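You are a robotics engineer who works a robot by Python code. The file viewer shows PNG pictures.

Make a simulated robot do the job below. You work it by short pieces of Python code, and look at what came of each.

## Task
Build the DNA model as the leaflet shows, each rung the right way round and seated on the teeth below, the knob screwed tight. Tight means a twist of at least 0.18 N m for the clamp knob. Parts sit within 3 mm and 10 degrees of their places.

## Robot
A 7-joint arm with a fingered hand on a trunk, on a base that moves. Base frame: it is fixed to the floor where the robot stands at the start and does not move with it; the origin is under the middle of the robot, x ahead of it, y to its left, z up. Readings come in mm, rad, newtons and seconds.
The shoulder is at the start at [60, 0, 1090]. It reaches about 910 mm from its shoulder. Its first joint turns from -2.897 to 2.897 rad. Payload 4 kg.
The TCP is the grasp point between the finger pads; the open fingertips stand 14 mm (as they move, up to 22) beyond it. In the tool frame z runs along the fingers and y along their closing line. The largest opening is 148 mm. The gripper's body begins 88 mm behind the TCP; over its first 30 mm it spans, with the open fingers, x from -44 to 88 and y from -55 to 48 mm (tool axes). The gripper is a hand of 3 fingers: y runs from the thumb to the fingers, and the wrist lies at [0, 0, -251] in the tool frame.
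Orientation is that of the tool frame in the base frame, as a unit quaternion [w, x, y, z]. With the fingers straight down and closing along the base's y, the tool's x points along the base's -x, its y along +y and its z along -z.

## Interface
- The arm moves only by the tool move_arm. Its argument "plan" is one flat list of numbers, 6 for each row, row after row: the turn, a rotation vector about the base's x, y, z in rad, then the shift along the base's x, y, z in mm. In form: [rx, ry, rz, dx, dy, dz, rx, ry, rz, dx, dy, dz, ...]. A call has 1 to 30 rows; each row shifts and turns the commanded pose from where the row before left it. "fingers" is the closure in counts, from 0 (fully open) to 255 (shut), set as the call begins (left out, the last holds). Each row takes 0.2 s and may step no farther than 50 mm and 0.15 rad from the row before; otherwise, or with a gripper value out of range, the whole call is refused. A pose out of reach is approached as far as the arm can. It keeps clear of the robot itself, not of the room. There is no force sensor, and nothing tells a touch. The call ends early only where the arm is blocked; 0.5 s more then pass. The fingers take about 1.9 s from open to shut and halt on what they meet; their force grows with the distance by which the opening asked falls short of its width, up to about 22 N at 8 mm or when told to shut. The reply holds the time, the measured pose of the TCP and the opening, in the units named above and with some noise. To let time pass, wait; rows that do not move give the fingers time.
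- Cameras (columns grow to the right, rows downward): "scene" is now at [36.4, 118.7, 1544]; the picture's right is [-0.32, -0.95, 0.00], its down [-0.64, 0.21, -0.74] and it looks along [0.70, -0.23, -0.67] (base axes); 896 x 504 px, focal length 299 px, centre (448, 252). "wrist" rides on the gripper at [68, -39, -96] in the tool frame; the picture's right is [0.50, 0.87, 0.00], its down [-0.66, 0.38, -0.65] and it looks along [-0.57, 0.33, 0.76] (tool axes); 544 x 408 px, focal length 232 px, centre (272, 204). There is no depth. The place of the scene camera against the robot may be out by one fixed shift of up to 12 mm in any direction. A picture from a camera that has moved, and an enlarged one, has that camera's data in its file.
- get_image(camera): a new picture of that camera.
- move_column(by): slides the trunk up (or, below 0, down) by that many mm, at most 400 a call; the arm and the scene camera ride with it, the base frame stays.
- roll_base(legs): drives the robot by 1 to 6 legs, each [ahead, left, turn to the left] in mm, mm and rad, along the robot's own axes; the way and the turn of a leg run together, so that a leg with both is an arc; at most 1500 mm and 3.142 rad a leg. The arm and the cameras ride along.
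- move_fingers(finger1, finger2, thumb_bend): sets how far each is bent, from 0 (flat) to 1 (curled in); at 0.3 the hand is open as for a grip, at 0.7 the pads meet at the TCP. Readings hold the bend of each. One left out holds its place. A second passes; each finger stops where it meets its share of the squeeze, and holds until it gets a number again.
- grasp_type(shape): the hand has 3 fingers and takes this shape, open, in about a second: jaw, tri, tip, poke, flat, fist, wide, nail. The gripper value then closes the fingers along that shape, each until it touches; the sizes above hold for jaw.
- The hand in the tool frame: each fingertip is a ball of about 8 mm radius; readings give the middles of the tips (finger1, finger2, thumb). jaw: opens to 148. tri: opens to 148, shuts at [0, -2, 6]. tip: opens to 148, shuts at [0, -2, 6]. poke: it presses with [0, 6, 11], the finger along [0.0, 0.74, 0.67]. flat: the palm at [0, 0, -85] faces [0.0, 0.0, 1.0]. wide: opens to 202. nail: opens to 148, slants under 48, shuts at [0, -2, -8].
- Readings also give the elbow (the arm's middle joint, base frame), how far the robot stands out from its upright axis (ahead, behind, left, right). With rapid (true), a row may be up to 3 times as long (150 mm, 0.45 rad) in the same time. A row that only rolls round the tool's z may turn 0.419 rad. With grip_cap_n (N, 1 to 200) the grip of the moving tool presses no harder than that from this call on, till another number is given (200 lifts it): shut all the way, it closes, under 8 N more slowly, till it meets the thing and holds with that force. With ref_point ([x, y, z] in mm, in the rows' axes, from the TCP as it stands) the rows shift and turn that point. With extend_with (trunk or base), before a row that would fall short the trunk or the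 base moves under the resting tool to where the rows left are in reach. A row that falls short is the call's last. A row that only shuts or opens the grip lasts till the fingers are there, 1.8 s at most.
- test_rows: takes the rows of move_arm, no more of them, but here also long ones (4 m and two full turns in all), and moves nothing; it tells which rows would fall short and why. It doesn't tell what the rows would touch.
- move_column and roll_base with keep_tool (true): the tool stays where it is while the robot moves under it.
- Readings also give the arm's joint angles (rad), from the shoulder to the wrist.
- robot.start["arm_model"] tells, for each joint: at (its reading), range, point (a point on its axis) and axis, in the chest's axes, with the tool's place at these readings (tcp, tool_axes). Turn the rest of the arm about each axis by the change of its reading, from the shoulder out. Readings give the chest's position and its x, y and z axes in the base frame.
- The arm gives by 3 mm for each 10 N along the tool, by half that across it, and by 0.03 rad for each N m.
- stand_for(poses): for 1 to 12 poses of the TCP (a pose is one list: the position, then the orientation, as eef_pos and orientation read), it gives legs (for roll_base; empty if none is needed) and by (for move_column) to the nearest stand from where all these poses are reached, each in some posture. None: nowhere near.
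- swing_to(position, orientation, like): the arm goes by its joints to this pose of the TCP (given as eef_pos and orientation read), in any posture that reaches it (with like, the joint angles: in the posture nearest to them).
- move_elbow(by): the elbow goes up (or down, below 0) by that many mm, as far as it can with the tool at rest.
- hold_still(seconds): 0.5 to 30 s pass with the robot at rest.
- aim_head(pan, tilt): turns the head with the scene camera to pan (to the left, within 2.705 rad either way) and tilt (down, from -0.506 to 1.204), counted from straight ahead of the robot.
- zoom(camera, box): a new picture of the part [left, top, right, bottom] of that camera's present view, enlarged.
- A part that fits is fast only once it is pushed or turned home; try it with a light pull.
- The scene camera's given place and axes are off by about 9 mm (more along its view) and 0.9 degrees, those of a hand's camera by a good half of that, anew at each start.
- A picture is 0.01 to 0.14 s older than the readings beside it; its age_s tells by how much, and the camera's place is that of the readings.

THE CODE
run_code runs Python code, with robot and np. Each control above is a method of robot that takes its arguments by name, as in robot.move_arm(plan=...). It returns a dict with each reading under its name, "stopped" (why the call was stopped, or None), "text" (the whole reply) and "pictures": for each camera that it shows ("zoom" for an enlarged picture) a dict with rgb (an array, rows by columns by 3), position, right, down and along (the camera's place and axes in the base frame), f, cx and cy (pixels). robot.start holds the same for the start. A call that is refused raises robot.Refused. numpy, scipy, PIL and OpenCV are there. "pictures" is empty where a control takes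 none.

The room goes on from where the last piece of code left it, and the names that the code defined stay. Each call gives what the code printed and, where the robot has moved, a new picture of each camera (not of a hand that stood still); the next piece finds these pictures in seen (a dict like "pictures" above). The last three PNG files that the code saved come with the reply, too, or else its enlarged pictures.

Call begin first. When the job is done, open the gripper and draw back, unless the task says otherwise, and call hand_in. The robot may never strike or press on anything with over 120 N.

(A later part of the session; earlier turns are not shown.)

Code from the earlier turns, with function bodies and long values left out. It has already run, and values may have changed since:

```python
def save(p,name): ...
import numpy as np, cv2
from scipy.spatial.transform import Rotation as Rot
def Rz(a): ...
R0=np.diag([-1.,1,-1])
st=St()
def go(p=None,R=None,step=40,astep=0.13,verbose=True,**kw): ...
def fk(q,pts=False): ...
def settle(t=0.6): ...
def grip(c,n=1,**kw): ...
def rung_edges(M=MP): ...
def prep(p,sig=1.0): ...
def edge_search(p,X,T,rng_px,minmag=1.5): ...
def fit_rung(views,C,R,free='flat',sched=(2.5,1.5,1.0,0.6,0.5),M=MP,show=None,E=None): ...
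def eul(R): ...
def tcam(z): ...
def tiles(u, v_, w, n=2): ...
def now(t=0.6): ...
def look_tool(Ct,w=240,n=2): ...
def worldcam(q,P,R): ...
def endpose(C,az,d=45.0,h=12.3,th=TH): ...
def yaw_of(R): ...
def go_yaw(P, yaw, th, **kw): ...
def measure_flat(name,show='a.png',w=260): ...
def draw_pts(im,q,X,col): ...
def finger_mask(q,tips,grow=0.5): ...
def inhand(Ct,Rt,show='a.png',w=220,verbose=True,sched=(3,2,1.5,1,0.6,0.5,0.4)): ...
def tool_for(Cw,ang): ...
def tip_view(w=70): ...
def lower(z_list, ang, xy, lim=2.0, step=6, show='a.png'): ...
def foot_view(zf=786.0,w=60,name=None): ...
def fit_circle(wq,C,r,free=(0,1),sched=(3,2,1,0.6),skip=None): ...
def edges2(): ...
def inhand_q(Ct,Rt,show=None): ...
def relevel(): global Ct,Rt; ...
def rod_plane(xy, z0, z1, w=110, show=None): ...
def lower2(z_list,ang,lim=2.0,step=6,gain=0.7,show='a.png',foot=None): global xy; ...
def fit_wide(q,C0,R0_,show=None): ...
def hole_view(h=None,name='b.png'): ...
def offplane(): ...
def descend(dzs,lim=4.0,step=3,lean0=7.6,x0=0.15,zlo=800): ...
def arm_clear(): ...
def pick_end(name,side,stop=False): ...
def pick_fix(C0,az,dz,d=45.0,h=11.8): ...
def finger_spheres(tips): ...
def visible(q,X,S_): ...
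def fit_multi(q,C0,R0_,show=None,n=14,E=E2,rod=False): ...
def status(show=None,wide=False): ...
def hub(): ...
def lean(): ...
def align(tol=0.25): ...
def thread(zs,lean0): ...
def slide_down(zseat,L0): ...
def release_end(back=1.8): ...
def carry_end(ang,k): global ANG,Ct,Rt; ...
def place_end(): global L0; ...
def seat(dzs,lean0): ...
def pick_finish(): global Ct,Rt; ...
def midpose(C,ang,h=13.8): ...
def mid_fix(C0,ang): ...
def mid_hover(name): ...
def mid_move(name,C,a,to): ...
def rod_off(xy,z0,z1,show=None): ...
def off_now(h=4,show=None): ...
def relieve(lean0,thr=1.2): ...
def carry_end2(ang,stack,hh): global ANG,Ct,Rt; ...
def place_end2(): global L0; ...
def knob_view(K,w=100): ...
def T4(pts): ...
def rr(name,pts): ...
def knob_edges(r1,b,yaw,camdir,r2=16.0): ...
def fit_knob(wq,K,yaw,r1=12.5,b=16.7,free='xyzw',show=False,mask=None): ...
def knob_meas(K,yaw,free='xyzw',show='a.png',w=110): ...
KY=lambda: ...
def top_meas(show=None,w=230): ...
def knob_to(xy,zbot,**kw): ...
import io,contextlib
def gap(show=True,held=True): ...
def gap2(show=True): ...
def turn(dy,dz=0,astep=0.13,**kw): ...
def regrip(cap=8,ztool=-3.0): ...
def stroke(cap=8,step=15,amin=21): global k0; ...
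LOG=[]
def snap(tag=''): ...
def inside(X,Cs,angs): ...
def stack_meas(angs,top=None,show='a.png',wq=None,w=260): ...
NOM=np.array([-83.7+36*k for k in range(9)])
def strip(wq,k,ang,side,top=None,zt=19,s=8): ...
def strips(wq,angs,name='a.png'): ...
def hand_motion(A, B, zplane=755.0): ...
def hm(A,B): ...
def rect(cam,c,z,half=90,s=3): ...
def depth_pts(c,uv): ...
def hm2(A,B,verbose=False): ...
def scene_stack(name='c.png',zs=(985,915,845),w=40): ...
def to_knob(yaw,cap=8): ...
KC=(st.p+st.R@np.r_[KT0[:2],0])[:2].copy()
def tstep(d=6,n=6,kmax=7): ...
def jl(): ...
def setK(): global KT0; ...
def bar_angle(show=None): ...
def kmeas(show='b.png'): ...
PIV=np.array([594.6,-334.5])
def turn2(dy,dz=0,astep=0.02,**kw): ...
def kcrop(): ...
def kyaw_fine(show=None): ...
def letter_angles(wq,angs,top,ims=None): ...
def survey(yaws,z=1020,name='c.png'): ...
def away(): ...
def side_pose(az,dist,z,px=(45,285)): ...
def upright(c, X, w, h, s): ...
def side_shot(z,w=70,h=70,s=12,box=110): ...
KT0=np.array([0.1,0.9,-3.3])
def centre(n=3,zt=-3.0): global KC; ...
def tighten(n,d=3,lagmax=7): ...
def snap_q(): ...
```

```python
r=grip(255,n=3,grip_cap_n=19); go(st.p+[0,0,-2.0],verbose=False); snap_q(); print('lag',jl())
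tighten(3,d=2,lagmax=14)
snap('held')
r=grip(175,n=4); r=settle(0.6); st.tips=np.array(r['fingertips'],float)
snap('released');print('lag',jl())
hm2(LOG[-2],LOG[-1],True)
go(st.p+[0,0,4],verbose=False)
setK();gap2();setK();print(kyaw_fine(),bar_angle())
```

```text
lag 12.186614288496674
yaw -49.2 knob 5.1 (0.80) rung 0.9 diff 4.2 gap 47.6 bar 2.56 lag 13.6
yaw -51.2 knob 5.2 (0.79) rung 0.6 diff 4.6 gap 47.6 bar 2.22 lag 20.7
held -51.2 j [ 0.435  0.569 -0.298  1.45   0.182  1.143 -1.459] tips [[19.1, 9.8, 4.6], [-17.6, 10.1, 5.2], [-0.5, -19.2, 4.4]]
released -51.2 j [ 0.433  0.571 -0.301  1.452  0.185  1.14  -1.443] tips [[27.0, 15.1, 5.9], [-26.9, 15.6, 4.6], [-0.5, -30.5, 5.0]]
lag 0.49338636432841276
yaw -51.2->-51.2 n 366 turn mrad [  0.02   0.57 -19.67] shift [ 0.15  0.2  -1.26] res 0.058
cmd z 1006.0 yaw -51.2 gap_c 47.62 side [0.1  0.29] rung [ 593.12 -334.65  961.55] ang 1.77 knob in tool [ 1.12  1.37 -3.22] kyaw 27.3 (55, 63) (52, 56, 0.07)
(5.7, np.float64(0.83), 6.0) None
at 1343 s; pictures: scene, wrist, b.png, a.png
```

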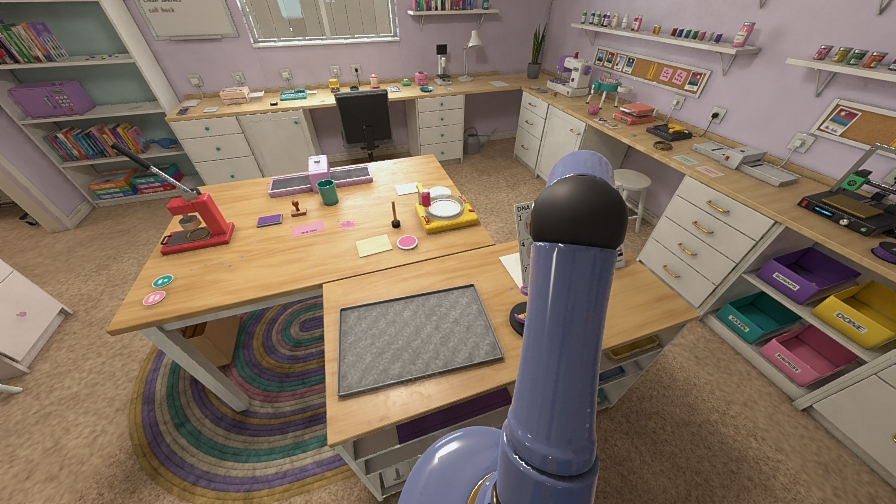

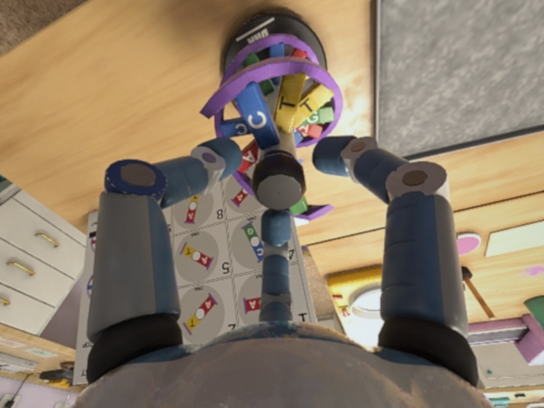

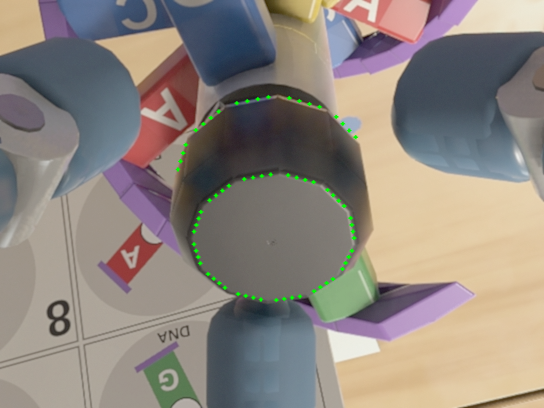

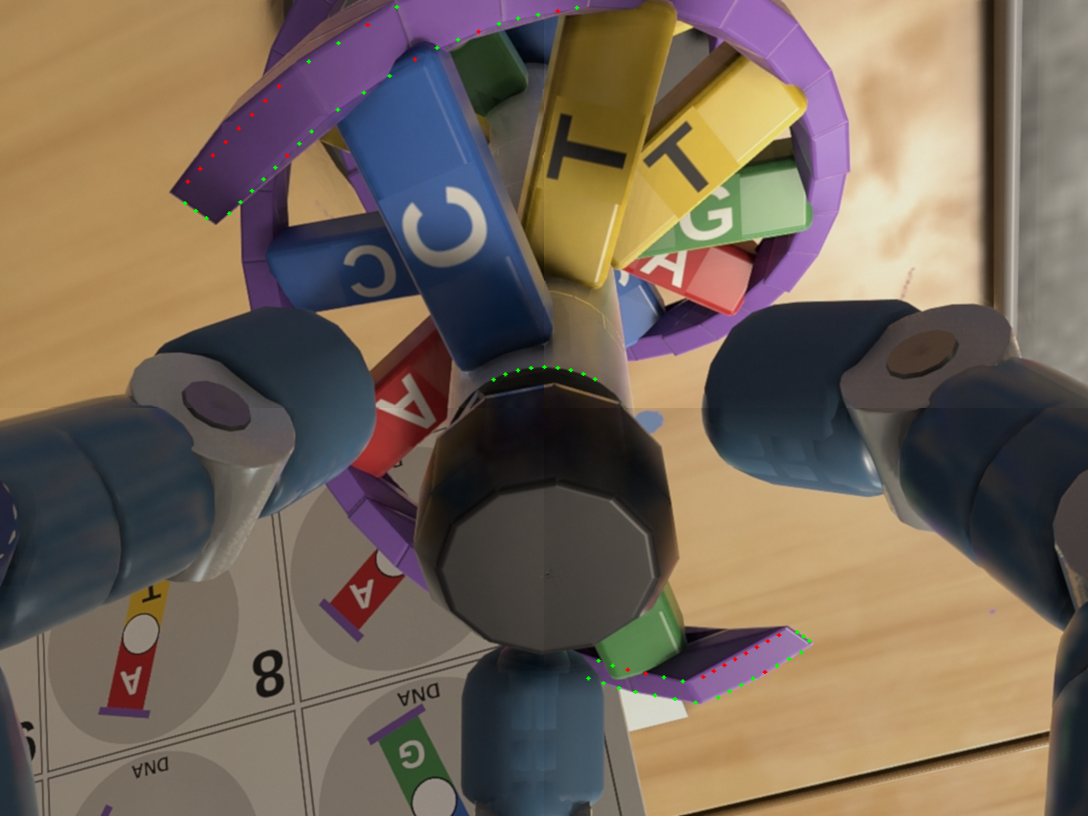

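```python
def setK():
    global KT0
    KT0=st.R.T@(st.top+[0,0,47.8]-st.p);st.Kt=KT0.copy()
def tm(show=None):
    setK()
    with contextlib.redirect_stdout(io.StringIO()): C,a,ql=top_meas(show)
    if ql[0]>38: st.top=C;st.topang=a
    setK();return C.round(2),round(a,2),ql
def to_rung(cap=12,side=0):
    global PIV
    go(st.p+[0,0,2],verbose=False)
    y=st.topang-180*side
    while abs(y-st.yaw)>1e-6:
        st.yaw+=np.clip(y-st.yaw,-110,110);go(np.r_[st.top[:2],st.p[2]],Rz(st.yaw)@R0,astep=0.14,verbose=False)
    r=grip(180,n=3);st.tips=np.array(r['fingertips'],float)
    print(tm(),tm());R=st.R
    go(st.top+R[:,1]*0.8+[0,0,34],R,step=8,verbose=False);print(tm())
    go(st.top+R[:,1]*2.0+[0,0,18.0],R,step=6,verbose=False);print(tm())
    print('rung in tool',(st.R.T@(st.top-st.p)).round(2))
    e=st.R.T@(st.top-st.p)-[0,-2.0,18.5]
    if np.linalg.norm(e)<3.5: go(st.p+st.R@e*0.8,verbose=False);print(tm())
    PIV=st.top[:2].copy();print('knob',kyaw_fine(),'bar',bar_angle())
    r=grip(255,n=4,grip_cap_n=cap); r=settle(0.6); st.tips=np.array(r['fingertips'],float);snap()
    print('knob',kyaw_fine('b.png'),tm('a.png'),'lag',jl())
st.KNOBYAW=5.8
to_rung(12)
```

```text
(array([ 593.16, -335.75,  962.51]), np.float64(1.72), (52, 66, 0.099)) (array([ 593.17, -335.77,  962.48]), np.float64(1.69), (54, 66, 0.092))
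(array([ 592.55, -335.11,  961.41]), np.float64(1.9), (56, 69, 0.133))
(array([ 593.69, -332.94,  959.09]), np.float64(1.98), (59, 67, 0.108))
rung in tool [-1.2   0.14 20.32]
(array([ 593.22, -334.27,  962.85]), np.float64(0.5), (44, 50, 0.089))
knob (8.6, np.float64(0.68), 6.2) bar None
 1.7692617006548588 j [ 0.543  0.585 -0.126  1.485  0.089  1.079 -2.286] tips [[13.7, 9.0, 4.7], [-10.9, 8.2, 7.2], [0.4, -21.7, 5.3]]
knob (7.0, np.float64(0.81), 6.1) (array([ 591.7 , -335.01,  961.41]), np.float64(0.29), (45, 54, 0.086)) lag -6.248568648772474
at 1354 s; pictures: scene, wrist, b.png, a.png
```

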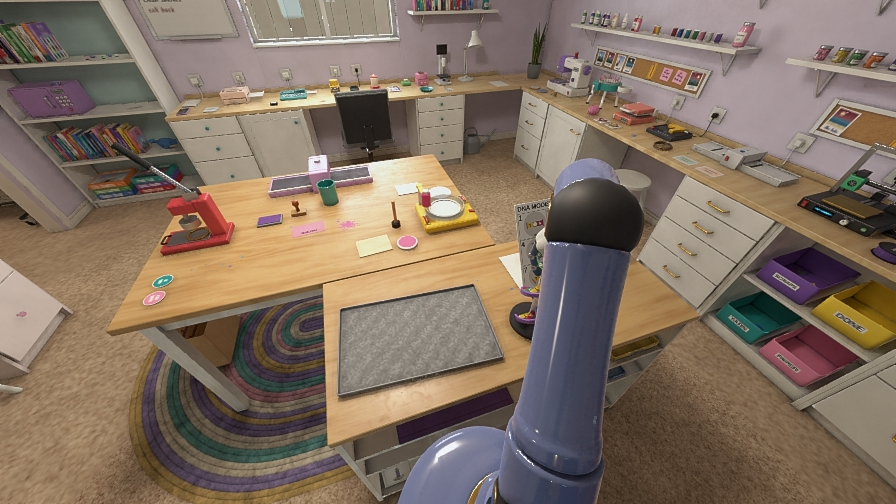

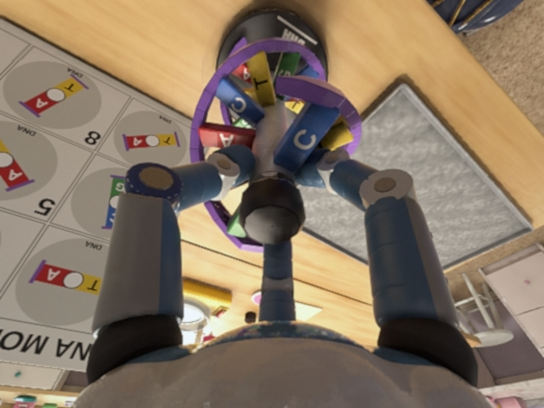

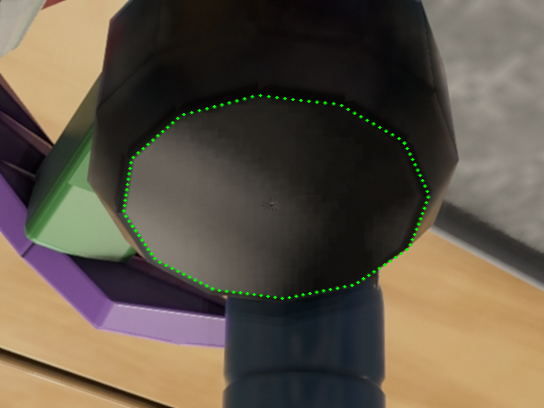

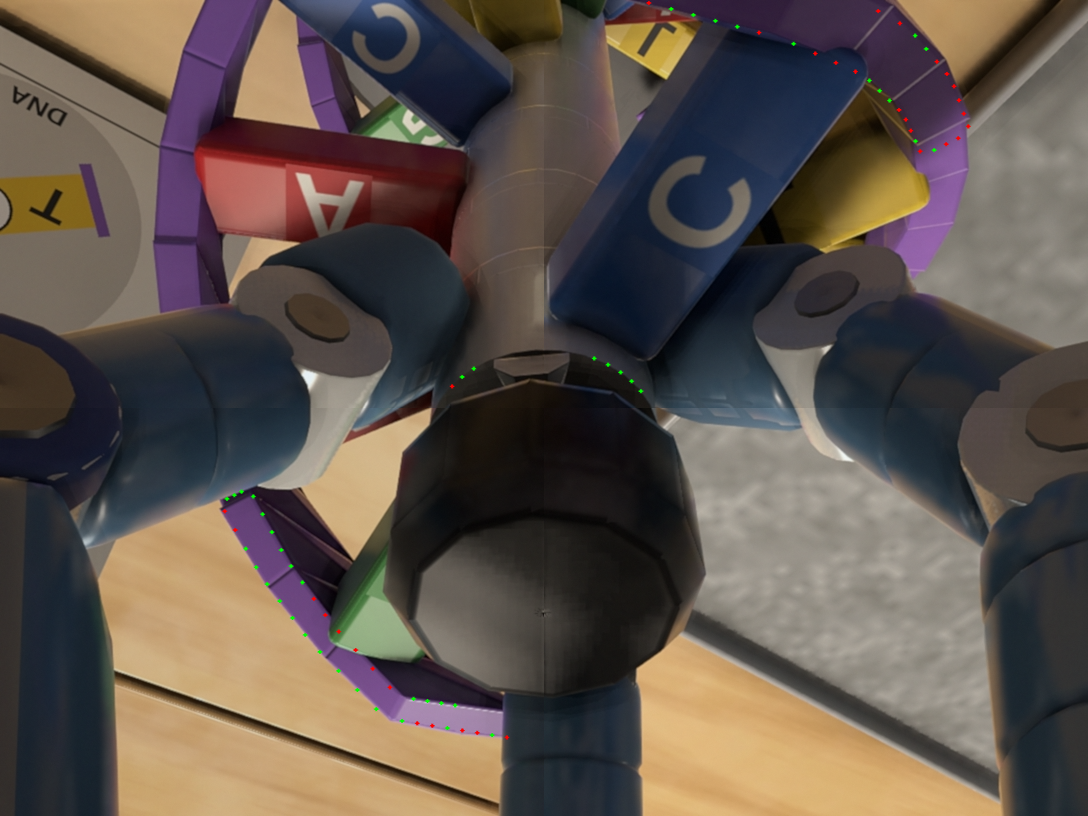

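```python
turn2(0,-3.0);snap_q();print('lag',jl(),kyaw_fine(),tm())
st.KABS=6.5
def back(n,d=2.5,kmax=99):
    for i in range(n):
        turn2(d);snap_q();st.topang+=d*0.9;t=tm('a.png')
        k=kyaw_fine('b.png');st.KABS+=(k[0]-st.KABS+10)%30-10;st.KNOBYAW=st.KABS
        print('yaw %.1f knob %.1f (%.2f, %.1f) rung %.1f diff %.1f lag %.1f'%(st.yaw,st.KABS,k[1],k[2],t[1],st.KABS-t[1],jl()),t[2],'bar',bar_angle(),'j7',LOG[-1]['j'][6].round(2))
        if jl()<-30 or st.KABS>kmax: break
back(4)
```

```text
lag -5.570182280513337 (6.7, np.float64(0.79), 5.7) (array([ 591.71, -335.92,  959.79]), np.float64(2.01), (59, 66, 0.104))
yaw 4.3 knob 7.0 (0.79, 6.3) rung 2.5 diff 4.5 lag -2.5 (62, 70, 0.084) bar None j7 -2.33
yaw 6.8 knob 8.5 (0.81, 8.7) rung 4.2 diff 4.3 lag -4.8 (67, 75, 0.08) bar None j7 -2.36
yaw 9.3 knob 11.0 (0.80, 10.2) rung 6.2 diff 4.8 lag -2.4 (64, 69, 0.095) bar None j7 -2.4
yaw 11.8 knob 12.8 (0.77, 11.8) rung 7.5 diff 5.3 lag -7.2 (61, 74, 0.096) bar 3.79 j7 -2.44
at 1368 s; pictures: scene, wrist, a.png, b.png
```

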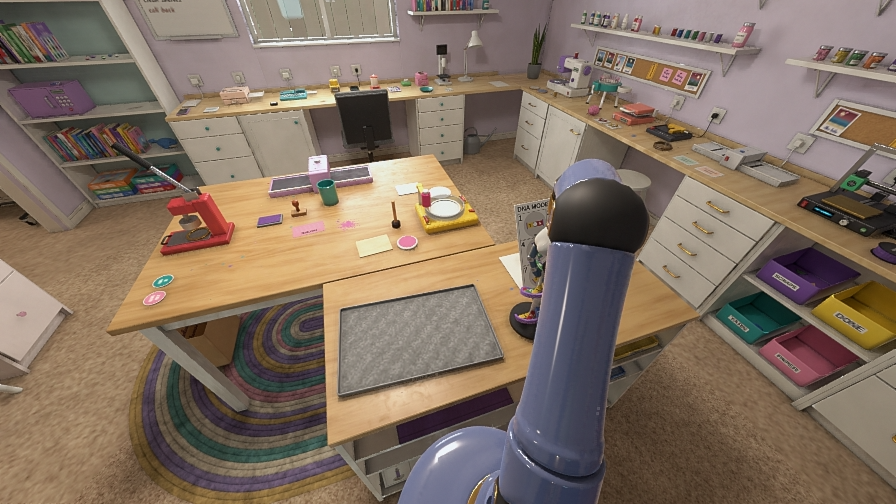

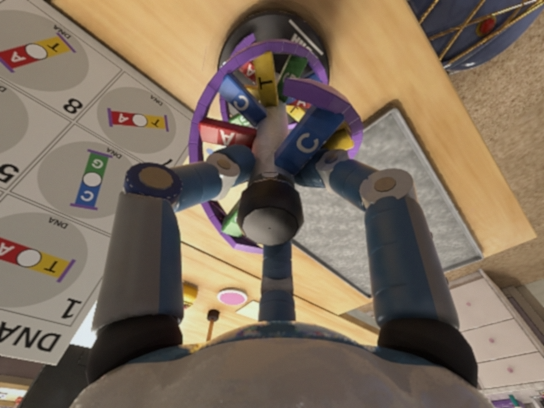

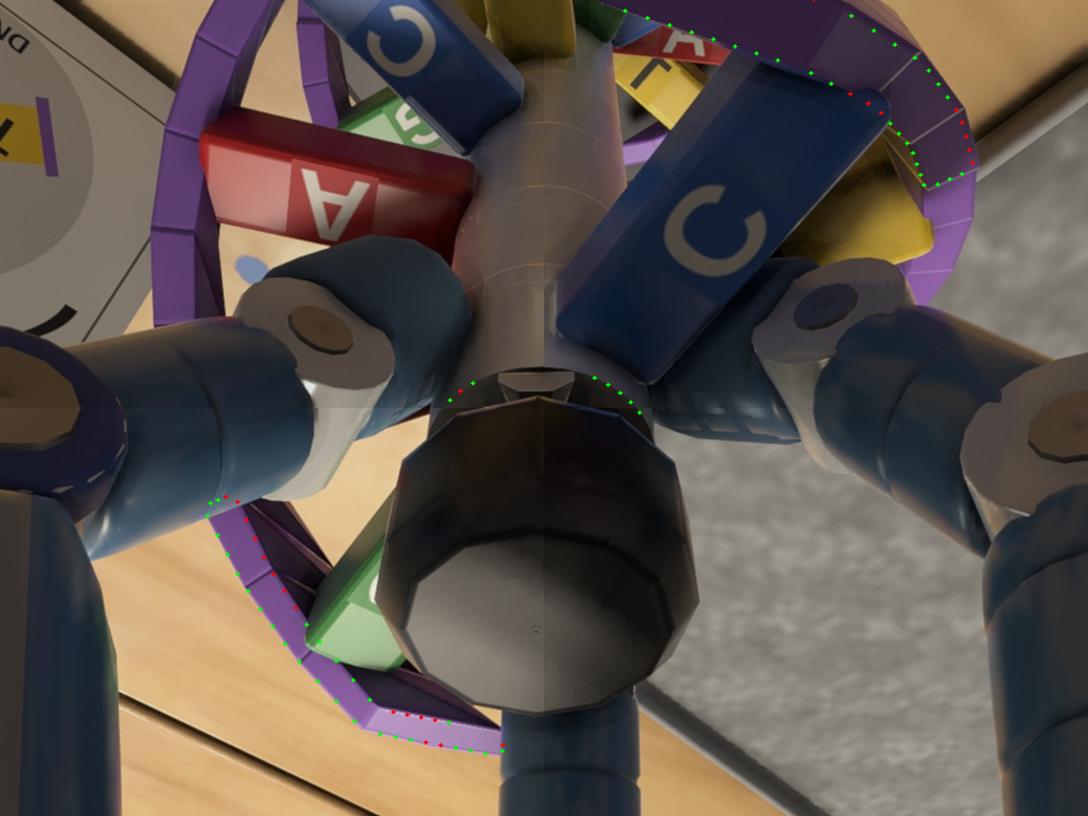

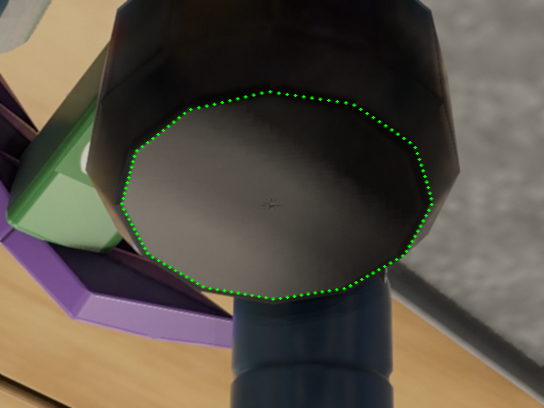

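```python
r=grip(255,n=2,grip_cap_n=16)
back(5,d=5)
```

```text
yaw 16.8 knob 14.8 (0.74, 13.9) rung 9.2 diff 5.6 lag -3.7 (60, 65, 0.093) bar None j7 -2.52
yaw 21.8 knob 18.6 (0.78, 17.5) rung 13.3 diff 5.3 lag -7.7 (54, 62, 0.092) bar 3.86 j7 -2.59
yaw 26.8 knob 23.3 (0.75, 22.0) rung 18.1 diff 5.2 lag -9.6 (53, 60, 0.078) bar 4.56 j7 -2.67
yaw 31.8 knob 26.4 (0.78, 25.5) rung 21.4 diff 5.0 lag -7.3 (53, 62, 0.095) bar 6.38 j7 -2.75
yaw 36.8 knob 29.0 (0.77, 27.8) rung 24.1 diff 4.9 lag -14.5 (50, 57, 0.069) bar None j7 -2.82
at 1387 s; pictures: scene, wrist, a.png, b.png
```

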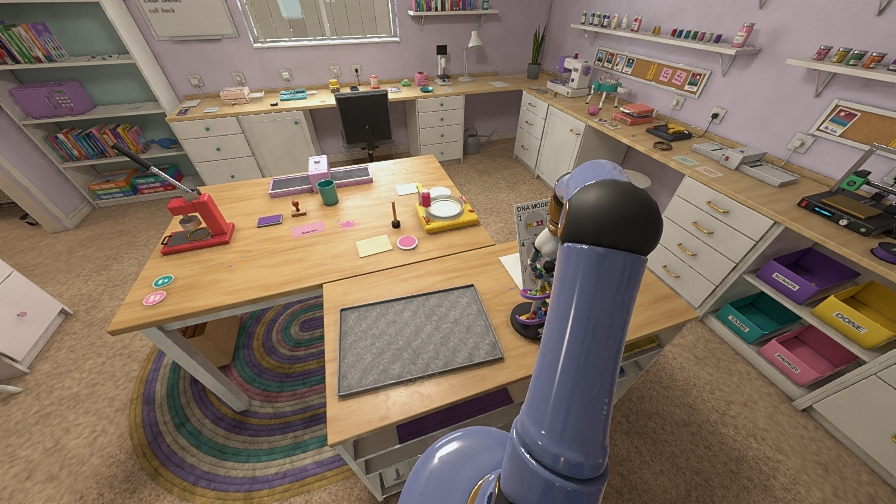

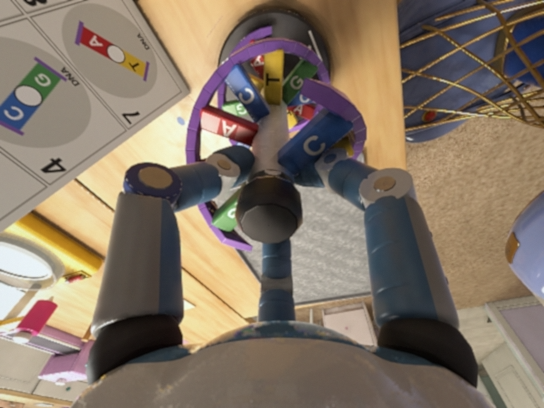

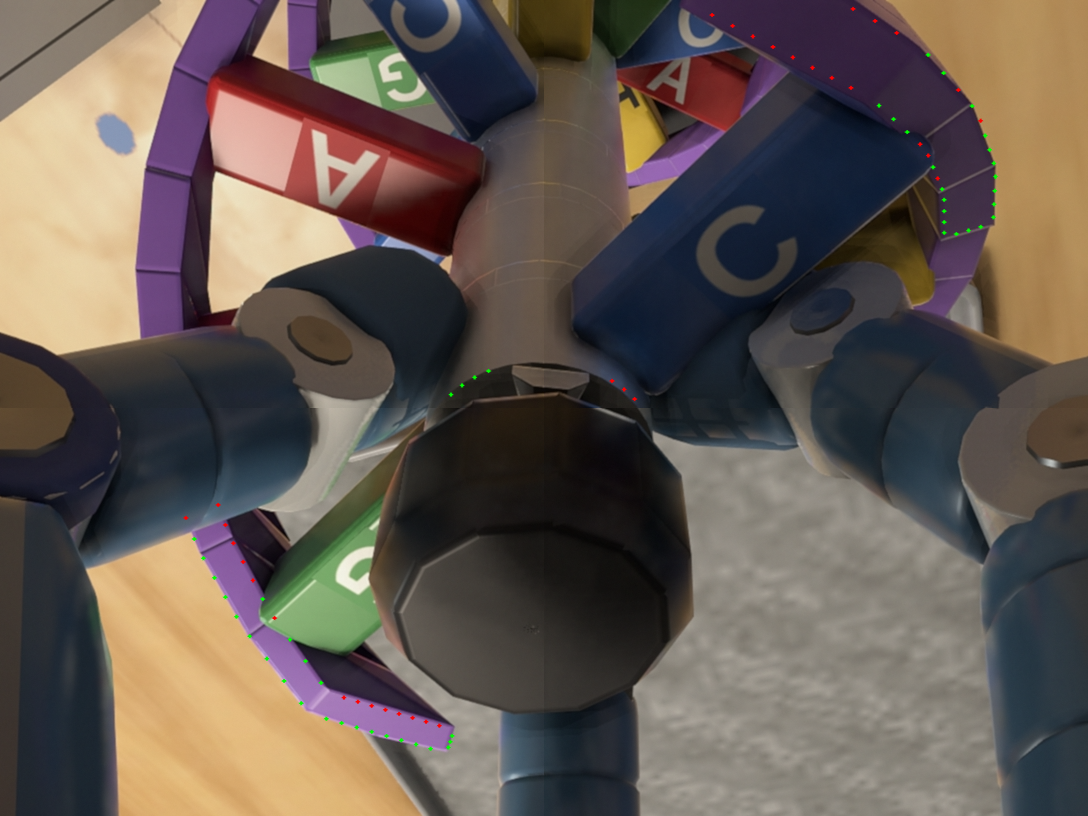

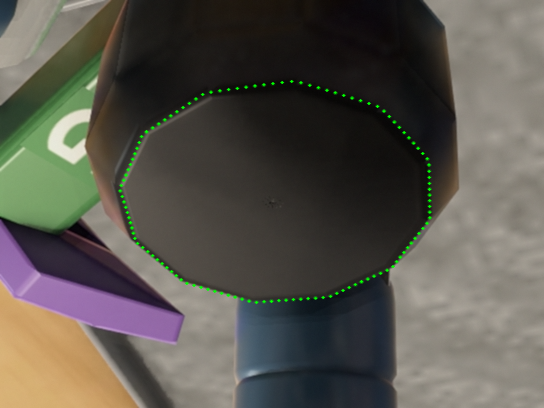

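```python
def let_go_rung(dz):
    turn2(0,dz);turn2(-3,0)
    r=grip(180,n=4); r=settle(0.5); st.tips=np.array(r['fingertips'],float)
    print(tm());turn2(st.topang+1-((st.yaw+90)%180-90) if abs(st.topang+1-((st.yaw+90)%180-90))<15 else 0,0)
    go(st.p+[0,0,16],step=5,verbose=False)
    go(np.r_[PIV,1012],step=6,verbose=False);print(tm(),kyaw_fine(),bar_angle())
def survey(yaws,z=1020,name='c.png'):
    res={k:[] for k in range(9)};ims=[];bars=[]
    go([st.p[0],st.p[1],z],verbose=False)
    r=grip(60,n=5);st.tips=np.array(r['fingertips'],float)
    old=st.angs[8]
    for y in yaws:
        while abs(y-st.yaw)>1e-6:
            st.yaw+=np.clip(y-st.yaw,-110,110);go(np.r_[st.top[:2],z],Rz(st.yaw)@R0,astep=0.14,verbose=False)
        settle(0.5);t=tm()
        if y==yaws[0]: st.angs=st.angs+(st.topang+180-old)*np.array([.1,.2,.4,.6,.8,.85,.9,.95,1])
        st.angs[8]=st.topang+180
        q=look_tool(st.R.T@(st.top+[0,0,-50]-st.p),230,3);q.pop('mask');wq=worldcam(q,st.p.copy(),st.R.copy())
        for k,s,a_ in letter_angles(wq,st.angs,st.top,ims): res[k].append(a_)
        for k in range(8):
            if res[k]: st.angs[k]=np.median(res[k])
        b=bar_angle()
        if b is not None: bars.append(b)
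        print('yaw',y,'top',t,'bar',b)
    if bars: st.bar=np.median(bars)
    for k in range(9):
        d=np.array(res[k])-NOM[k]-(st.bar-5.2);print(k+1,np.round(d,1),'-> %.1f'%np.median(d) if len(d) else '')
    while len(ims)%10: ims.append(0*ims[0])
    save({'rgb':np.vstack([np.hstack(ims[i:i+10]) for i in range(0,len(ims),10)])},name)
let_go_rung(2.5)
survey([10,-40,-90,-140])
```

```text
(array([ 589.67, -338.22,  961.6 ]), np.float64(24.09), (55, 64, 0.068))
(array([ 588.39, -338.5 ,  961.93]), np.float64(22.0), (54, 63, 0.079)) (27.3, np.float64(0.87), 27.0) 6.89
yaw 10 top (array([ 589.15, -338.73,  962.95]), np.float64(22.95), (69, 77, 0.087)) bar None
yaw -40 top (array([ 589.48, -338.31,  962.72]), np.float64(22.9), (75, 86, 0.069)) bar 7.22
yaw -90 top (array([ 590.  , -337.95,  963.14]), np.float64(22.51), (76, 88, 0.116)) bar None
yaw -140 top (array([ 589.66, -338.8 ,  962.77]), np.float64(22.72), (70, 76, 0.068)) bar None
1 [] 
2 [] 
3 [-0.8 -0.3] -> -0.6
4 [1.6 1.1] -> 1.4
5 [2.6 1.7] -> 2.2
6 [ 0.2 -0.8] -> -0.3
7 [-2.2 -1.1 -2.7 -3.4] -> -2.4
8 [-2.6 -2.3 -3.7 -4.2] -> -3.2
9 [-3.3 -4.6 -5.8 -2.  -5.3 -2.1] -> -3.9
at 1407 s; pictures: scene, wrist, c.png
```

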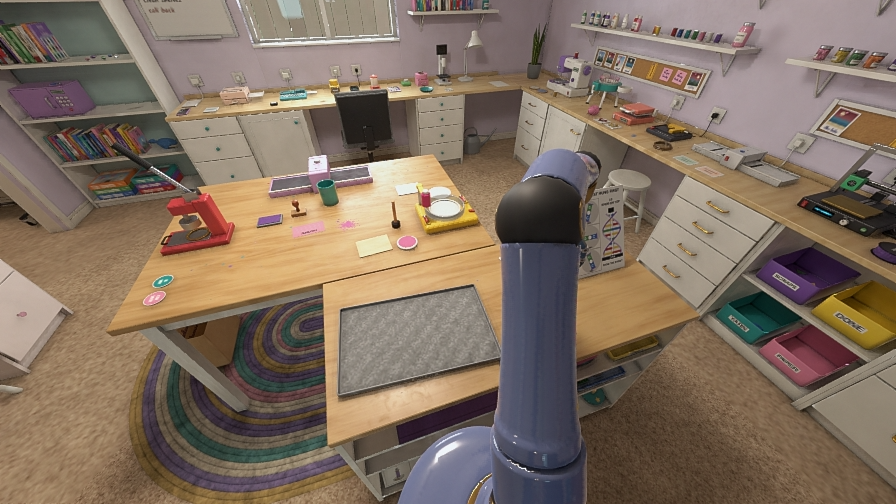

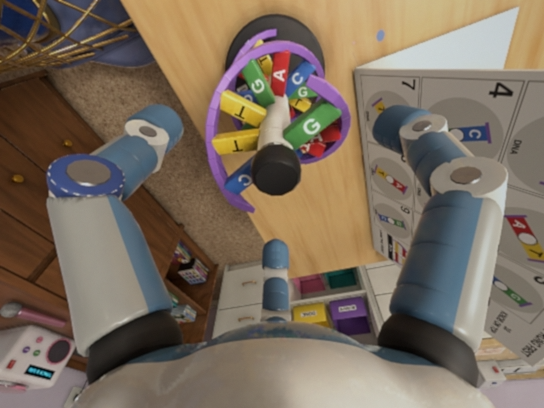

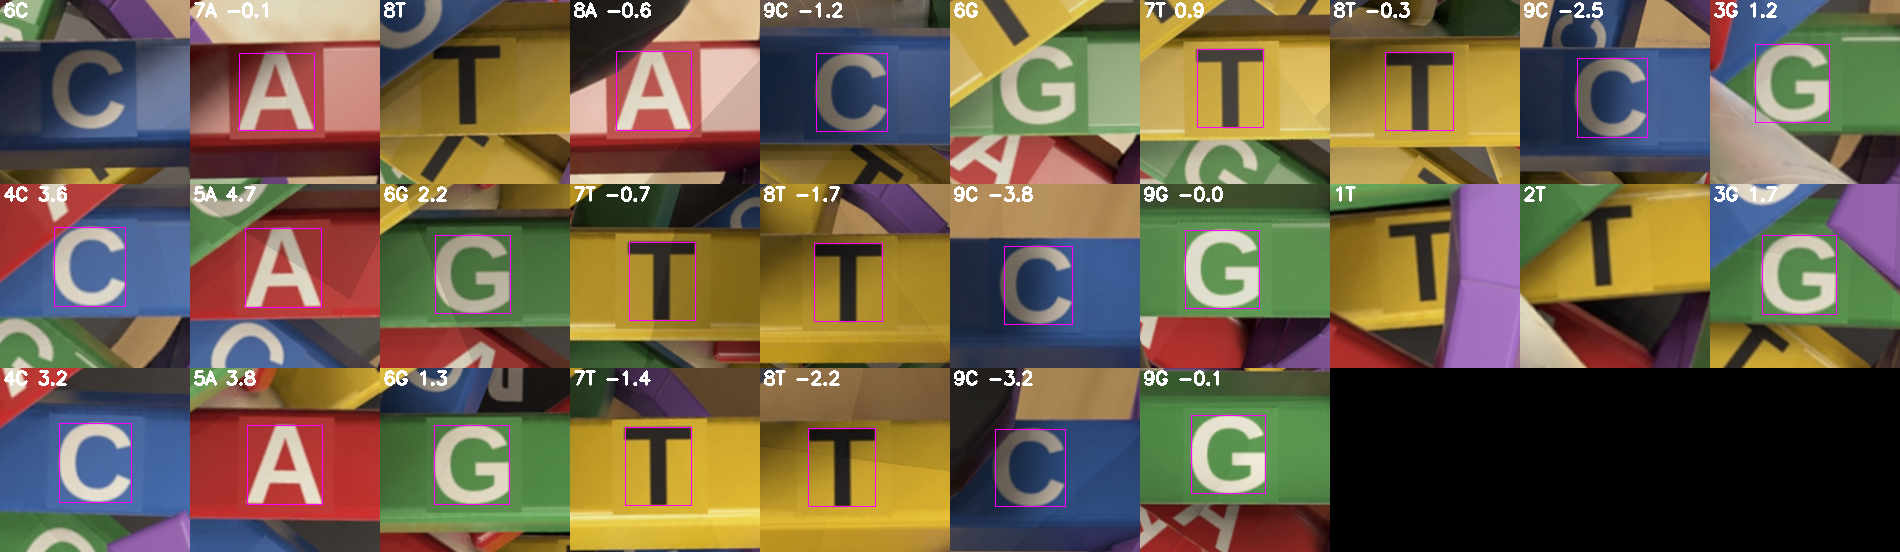

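```python
go([st.p[0],st.p[1],1065],verbose=False)
st.yaw=-157.2;go(st.p,Rz(st.yaw)@R0,verbose=False)
r=robot.grasp_type(shape='flat');st.last=r;print(r['text'])
r=settle(1.0);print(r['fingertips'],r['bend'])
st.tips=np.array(r['fingertips'],float)
```

```text
t: 1409.9
eef_pos: [597.0, -339.1, 1063.9]
orientation: [0.003, 0.98, 0.198, -0.002]
opening: 0.0
shape: flat
bend: [0.59, 0.59, 0.74]
fingertips: [[17.3, 15.2, 14.9], [-19.5, 9.9, 14.9], [-0.5, 29.7, -8.0]]
joint angles: [0.194, 0.597, -0.702, 1.33, 0.377, 1.347, 0.283]
elbow: [383.7, -92.0, 1353.3]
trunk travel left (down, up): [-525.0, 65.0]
robot x, y, heading: [121.7, -30.7, -0.004]
stands out: [549.0, 323.0, 316.0, 360.0]
chest position: [120.0, -31.4, 1091.0]
chest axes: [[1.0, 0.0, -0.0001], [0.0, 1.0, 0.0], [0.0001, 0.0, 1.0]]
head pan, tilt: [-0.323, 0.74]
[[12.1, 11.8, 15.2], [-16.5, 7.8, 15.7], [0.2, 34.1, -11.0]] [0.6, 0.61, 0.77]
at 1411 s; pictures: scene, wrist
```

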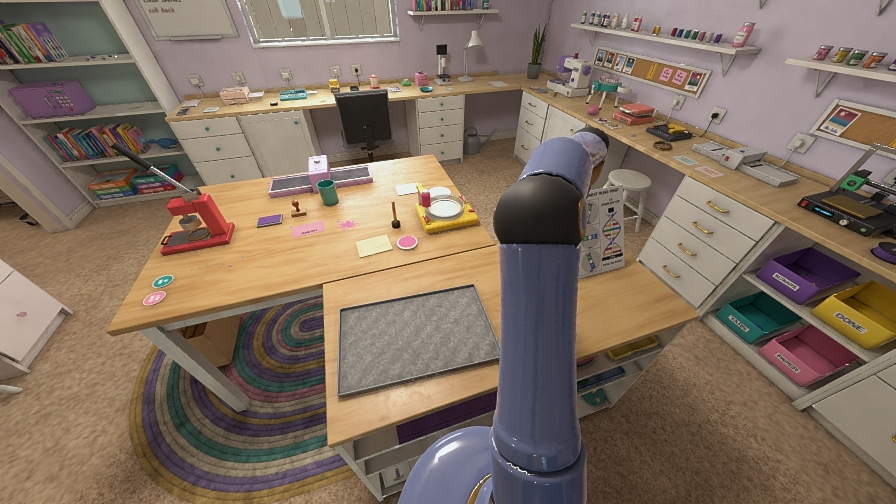

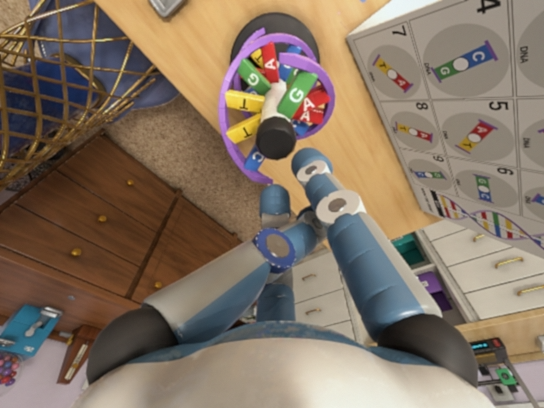

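```python
r=robot.grasp_type(shape='jaw');r=settle(1.0);print(r['fingertips'],r['bend'])
go([st.p[0],st.p[1],1075],verbose=False)
for b in (0.15,0.0,0.45,0.55):
    r=robot.move_fingers(finger1=b,finger2=b,thumb_bend=0.35);r=settle(0.8);print(b,r['fingertips'],r['bend'])
st.tips=np.array(r['fingertips'],float)
```

```text
[[71.6, 41.0, 6.1], [-71.2, 41.0, 5.5], [0.1, -82.0, 6.4]] [0.3, 0.3, 0.31]
0.15 [[85.9, 49.1, -3.4], [-84.8, 48.7, -2.6], [-0.2, -77.8, 4.8]] [0.15, 0.15, 0.26]
0.0 [[98.2, 57.3, -15.1], [-97.1, 57.1, -13.9], [-0.6, -77.1, 4.3]] [0.0, 0.0, 0.28]
0.45 [[71.5, 40.9, 6.1], [-57.1, 31.9, 7.5], [0.4, -67.8, 4.8]] [0.3, 0.39, 0.35]
0.55 [[36.6, 20.9, 8.5], [-31.3, 17.2, 6.2], [0.0, -77.1, 5.9]] [0.51, 0.55, 0.36]
at 1421 s; pictures: scene, wrist
```

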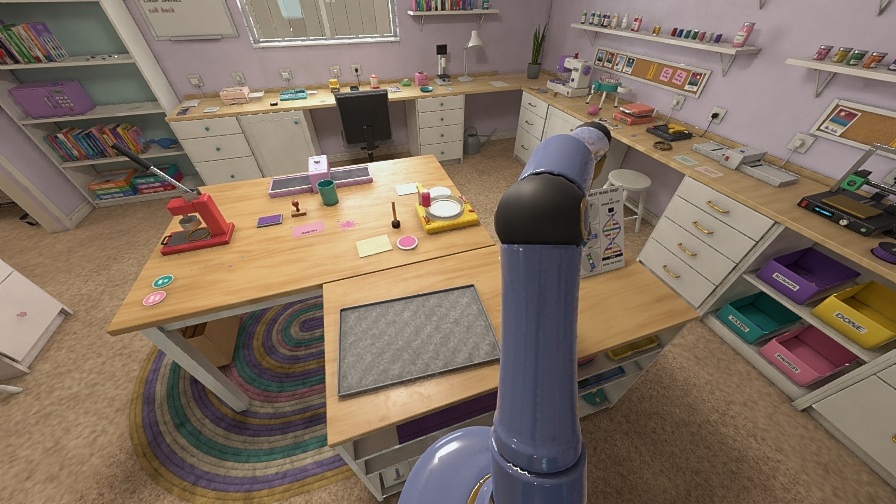

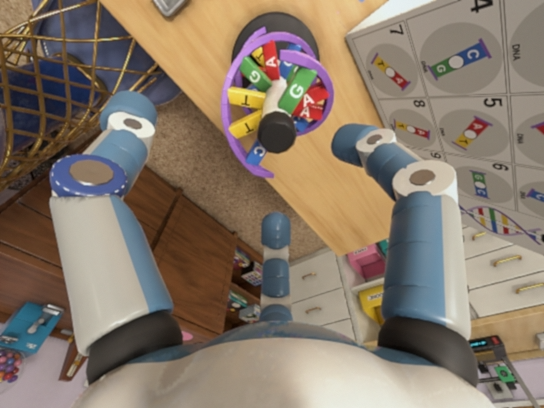

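```python
r=grip(152,n=5,grip_cap_n=200);r=settle(0.6);print(r['fingertips'],r['bend'])
r=grip(140,n=3);r=grip(152,n=3);r=settle(0.6);print(r['fingertips'],r['bend'])
st.tips=np.array(r['fingertips'],float)
def yaw_to(y,p=None):
    while abs(y-st.yaw)>1e-6:
        st.yaw+=np.clip(y-st.yaw,-110,110);go(st.p if p is None else p,Rz(st.yaw)@R0,astep=0.14,verbose=False)
yaw_to(22.8)
TY=st.tips[:2,1].mean();print(TY)
go(st.top-st.R[:,1]*TY+[0,0,70],step=15,verbose=False);print(tm(),tm())
go(st.top-st.R[:,1]*TY+[0,0,37],step=8,verbose=False);print(tm(),tm('a.png'))
print('rung in tool',(st.R.T@(st.top-st.p)).round(2));st.KNOBYAW=27.3;print(kyaw_fine('b.png'),bar_angle())
```

```text
[[32.6, 18.1, 6.4], [-32.6, 18.6, 5.6], [0.2, -37.8, 6.6]] [0.54, 0.54, 0.54]
[[33.3, 19.2, 6.1], [-33.1, 18.6, 6.4], [-0.3, -37.8, 5.8]] [0.54, 0.54, 0.54]
18.9
(array([ 589.71, -340.52,  963.96]), np.float64(22.78), (60, 74, 0.113)) (array([ 589.74, -340.51,  963.84]), np.float64(22.78), (57, 74, 0.125))
(array([ 589.47, -339.51,  963.78]), np.float64(22.76), (46, 57, 0.076)) (array([ 589.51, -339.51,  963.79]), np.float64(22.76), (44, 55, 0.067))
rung in tool [-0.17 19.91 37.06]
(26.8, np.float64(0.86), 27.1) 7.15
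at 1435 s; pictures: scene, wrist, a.png, b.png
```

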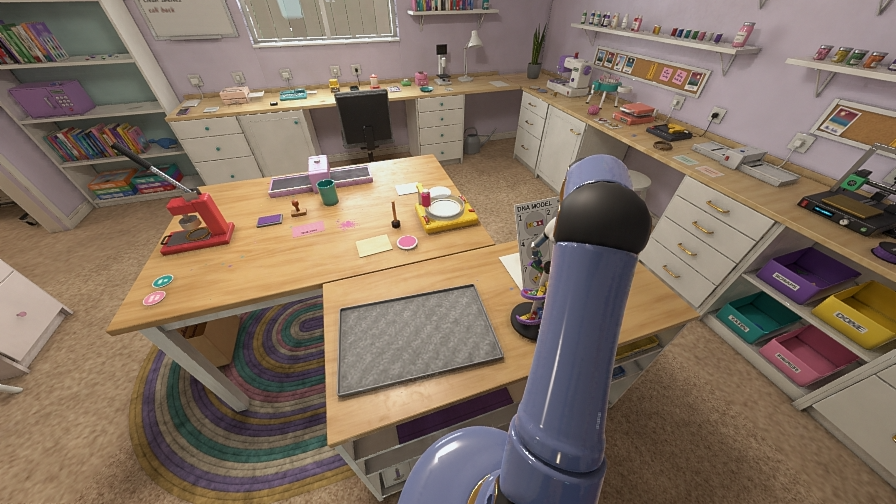

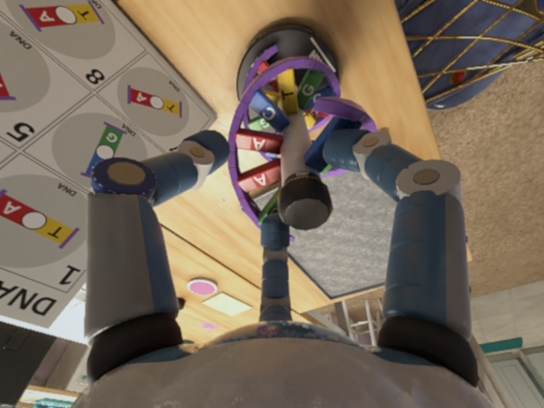

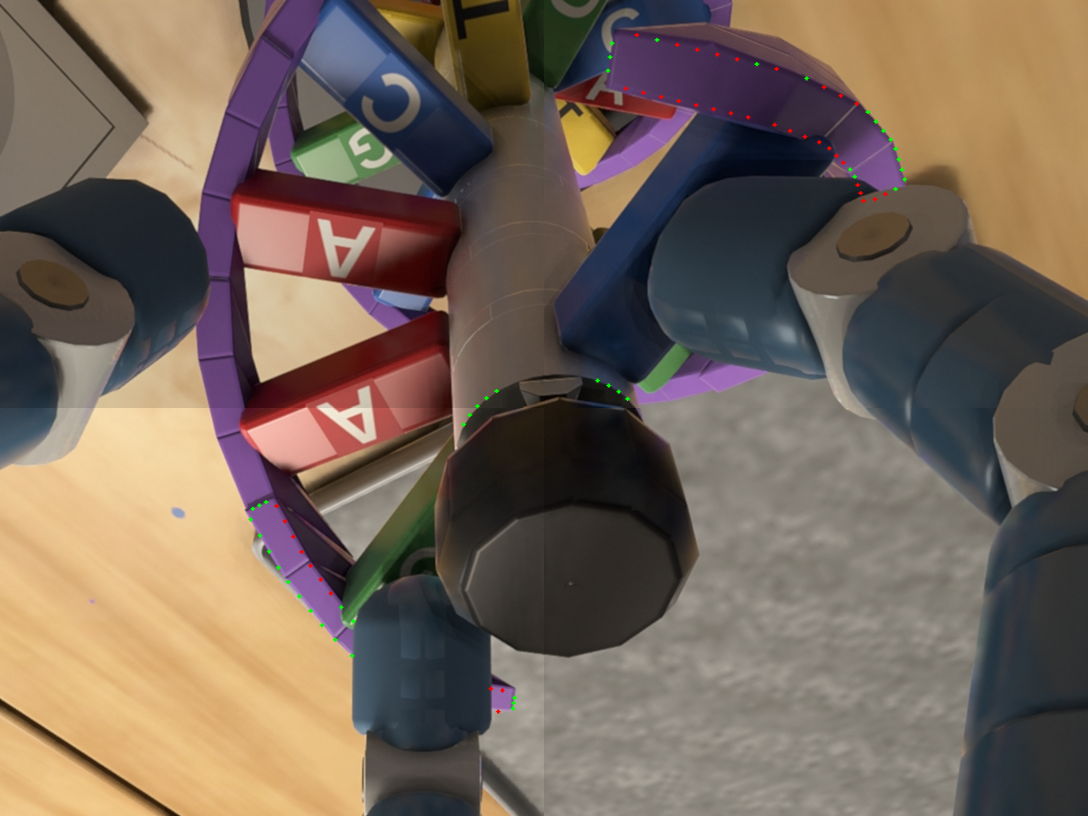

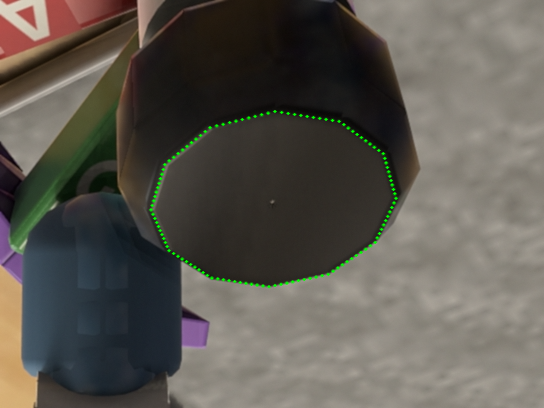

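```python
go(st.p+st.R@[0,0.8,0],verbose=False);snap_q();LF=LOG[-1];LF['cz']=st.last['chest position'][2]
PIV=st.top[:2].copy();TOP0=st.top.copy()
def state(tag=''):
    snap_q();L=LOG[-1];cz=st.last['chest position'][2]
    pa,Ra=fk(LF['j']);pb,Rb=fk(L['j']);d=(pb-pa)+[0,0,cz-LF['cz']]-(L['p']-LF['p'])
    e=Rot.from_matrix((Rb@Ra.T)@(L['R']@LF['R'].T).T).as_rotvec()*1000
    print(tag,'cmd h %.1f yaw %.1f'%(st.p[2]-TOP0[2],st.yaw),'lag xyz',d.round(1),'F~%.0f N'%(d[2]*3.33),'turn lag',e.round(0),'tips',L['tips'].round(1).tolist())
    return d
for h in (31.3,28.3,25.3,22.3):
    r=go(np.r_[st.p[:2],TOP0[2]+h],step=2,verbose=False)
    if r['stopped']: break
    d=state()
KT0=np.array([0,19,-17.5]);st.Kt=KT0.copy()
q=look_tool(np.array([0,15,15.]),260,2);save(q,'a.png')
```

```text
cmd h 31.3 yaw 22.8 lag xyz [-0.1 -0.7  2.8] F~9 N turn lag [ 0.  1. -1.] tips [[33.3, 19.2, 6.1], [-32.3, 19.2, 5.9], [-0.3, -37.8, 5.8]]
 cmd h 28.3 yaw 22.8 lag xyz [ 0.5 -1.   6.6] F~22 N turn lag [ 1.  1. -1.] tips [[32.6, 19.7, 5.8], [-33.1, 18.0, 6.1], [-0.3, -37.8, 5.8]]
 cmd h 25.3 yaw 22.8 lag xyz [ 0.  -1.5  9.1] F~30 N turn lag [ 4. -1. -2.] tips [[32.8, 19.3, 5.6], [-33.1, 18.0, 6.1], [-0.3, -37.8, 5.8]]
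 cmd h 22.3 yaw 22.8 lag xyz [ 0.2 -1.  12.3] F~41 N turn lag [ 6.  2. -1.] tips [[32.5, 18.6, 6.1], [-33.1, 18.0, 6.1], [-0.3, -37.8, 5.8]]
at 1446 s; pictures: scene, wrist, a.png
```

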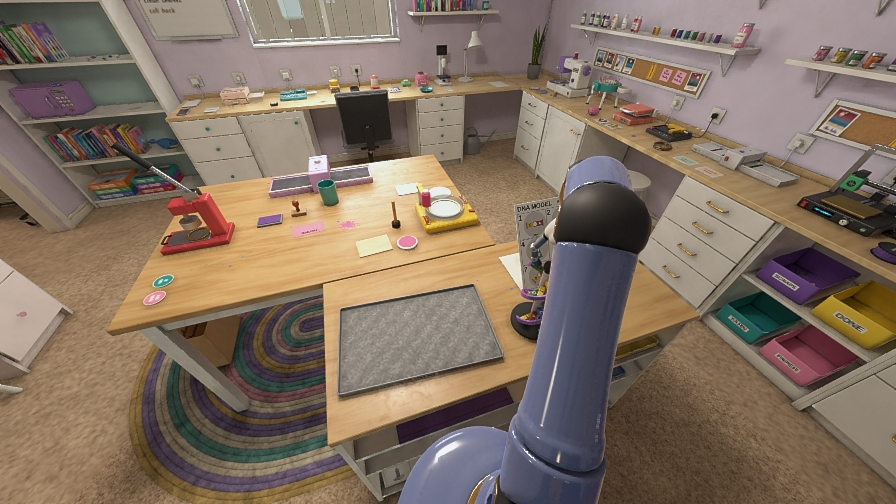

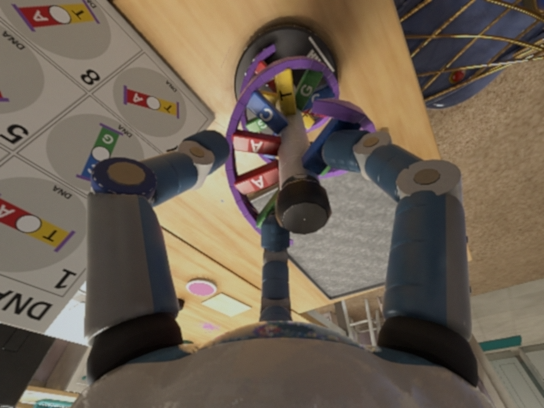

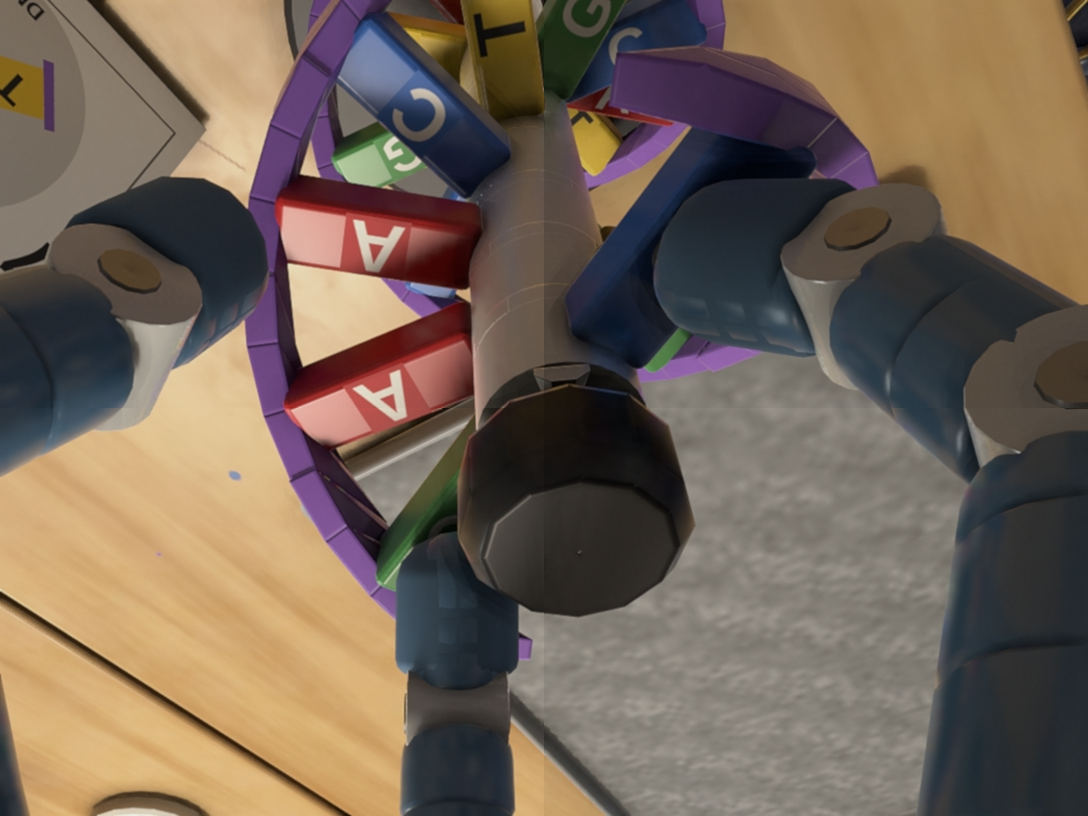

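```python
def pstep(dy,dz=0,show=True):
    r=turn2(dy,dz)
    if r['stopped']: return None
    d=state();st.top=np.r_[PIV,TOP0[2]]-d;st.topang+=dy;t=tm('a.png' if show else None)
    k=kyaw_fine('b.png' if show else None);st.KABS+=(k[0]-st.KABS+15)%30-15;st.KNOBYAW=st.KABS
    print('    knob %.1f (%.2f, %.1f) rung %.1f diff %.1f'%(st.KABS,k[1],k[2],t[1],st.KABS-t[1]),t[2],'bar',bar_angle())
    return d
st.KABS=27.
pstep(0);pstep(-4)
```

```text
cmd h 22.3 yaw 22.8 lag xyz [ 0.6 -1.4 12.3] F~41 N turn lag [ 4.  3. -2.] tips [[32.6, 18.6, 6.1], [-32.6, 18.2, 6.1], [-0.3, -37.8, 5.8]]
    knob 26.8 (0.85, 27.2) rung 22.6 diff 4.2 (48, 60, 0.106) bar None
 cmd h 22.3 yaw 18.8 lag xyz [ 0.9 -1.3 12.2] F~41 N turn lag [ 3. -3.  6.] tips [[33.4, 18.6, 5.9], [-32.5, 19.5, 6.4], [-0.3, -37.8, 5.8]]
    knob 25.1 (0.84, 25.5) rung 19.6 diff 5.5 (44, 55, 0.073) bar None
at 1451 s; pictures: scene, wrist, a.png, b.png
```

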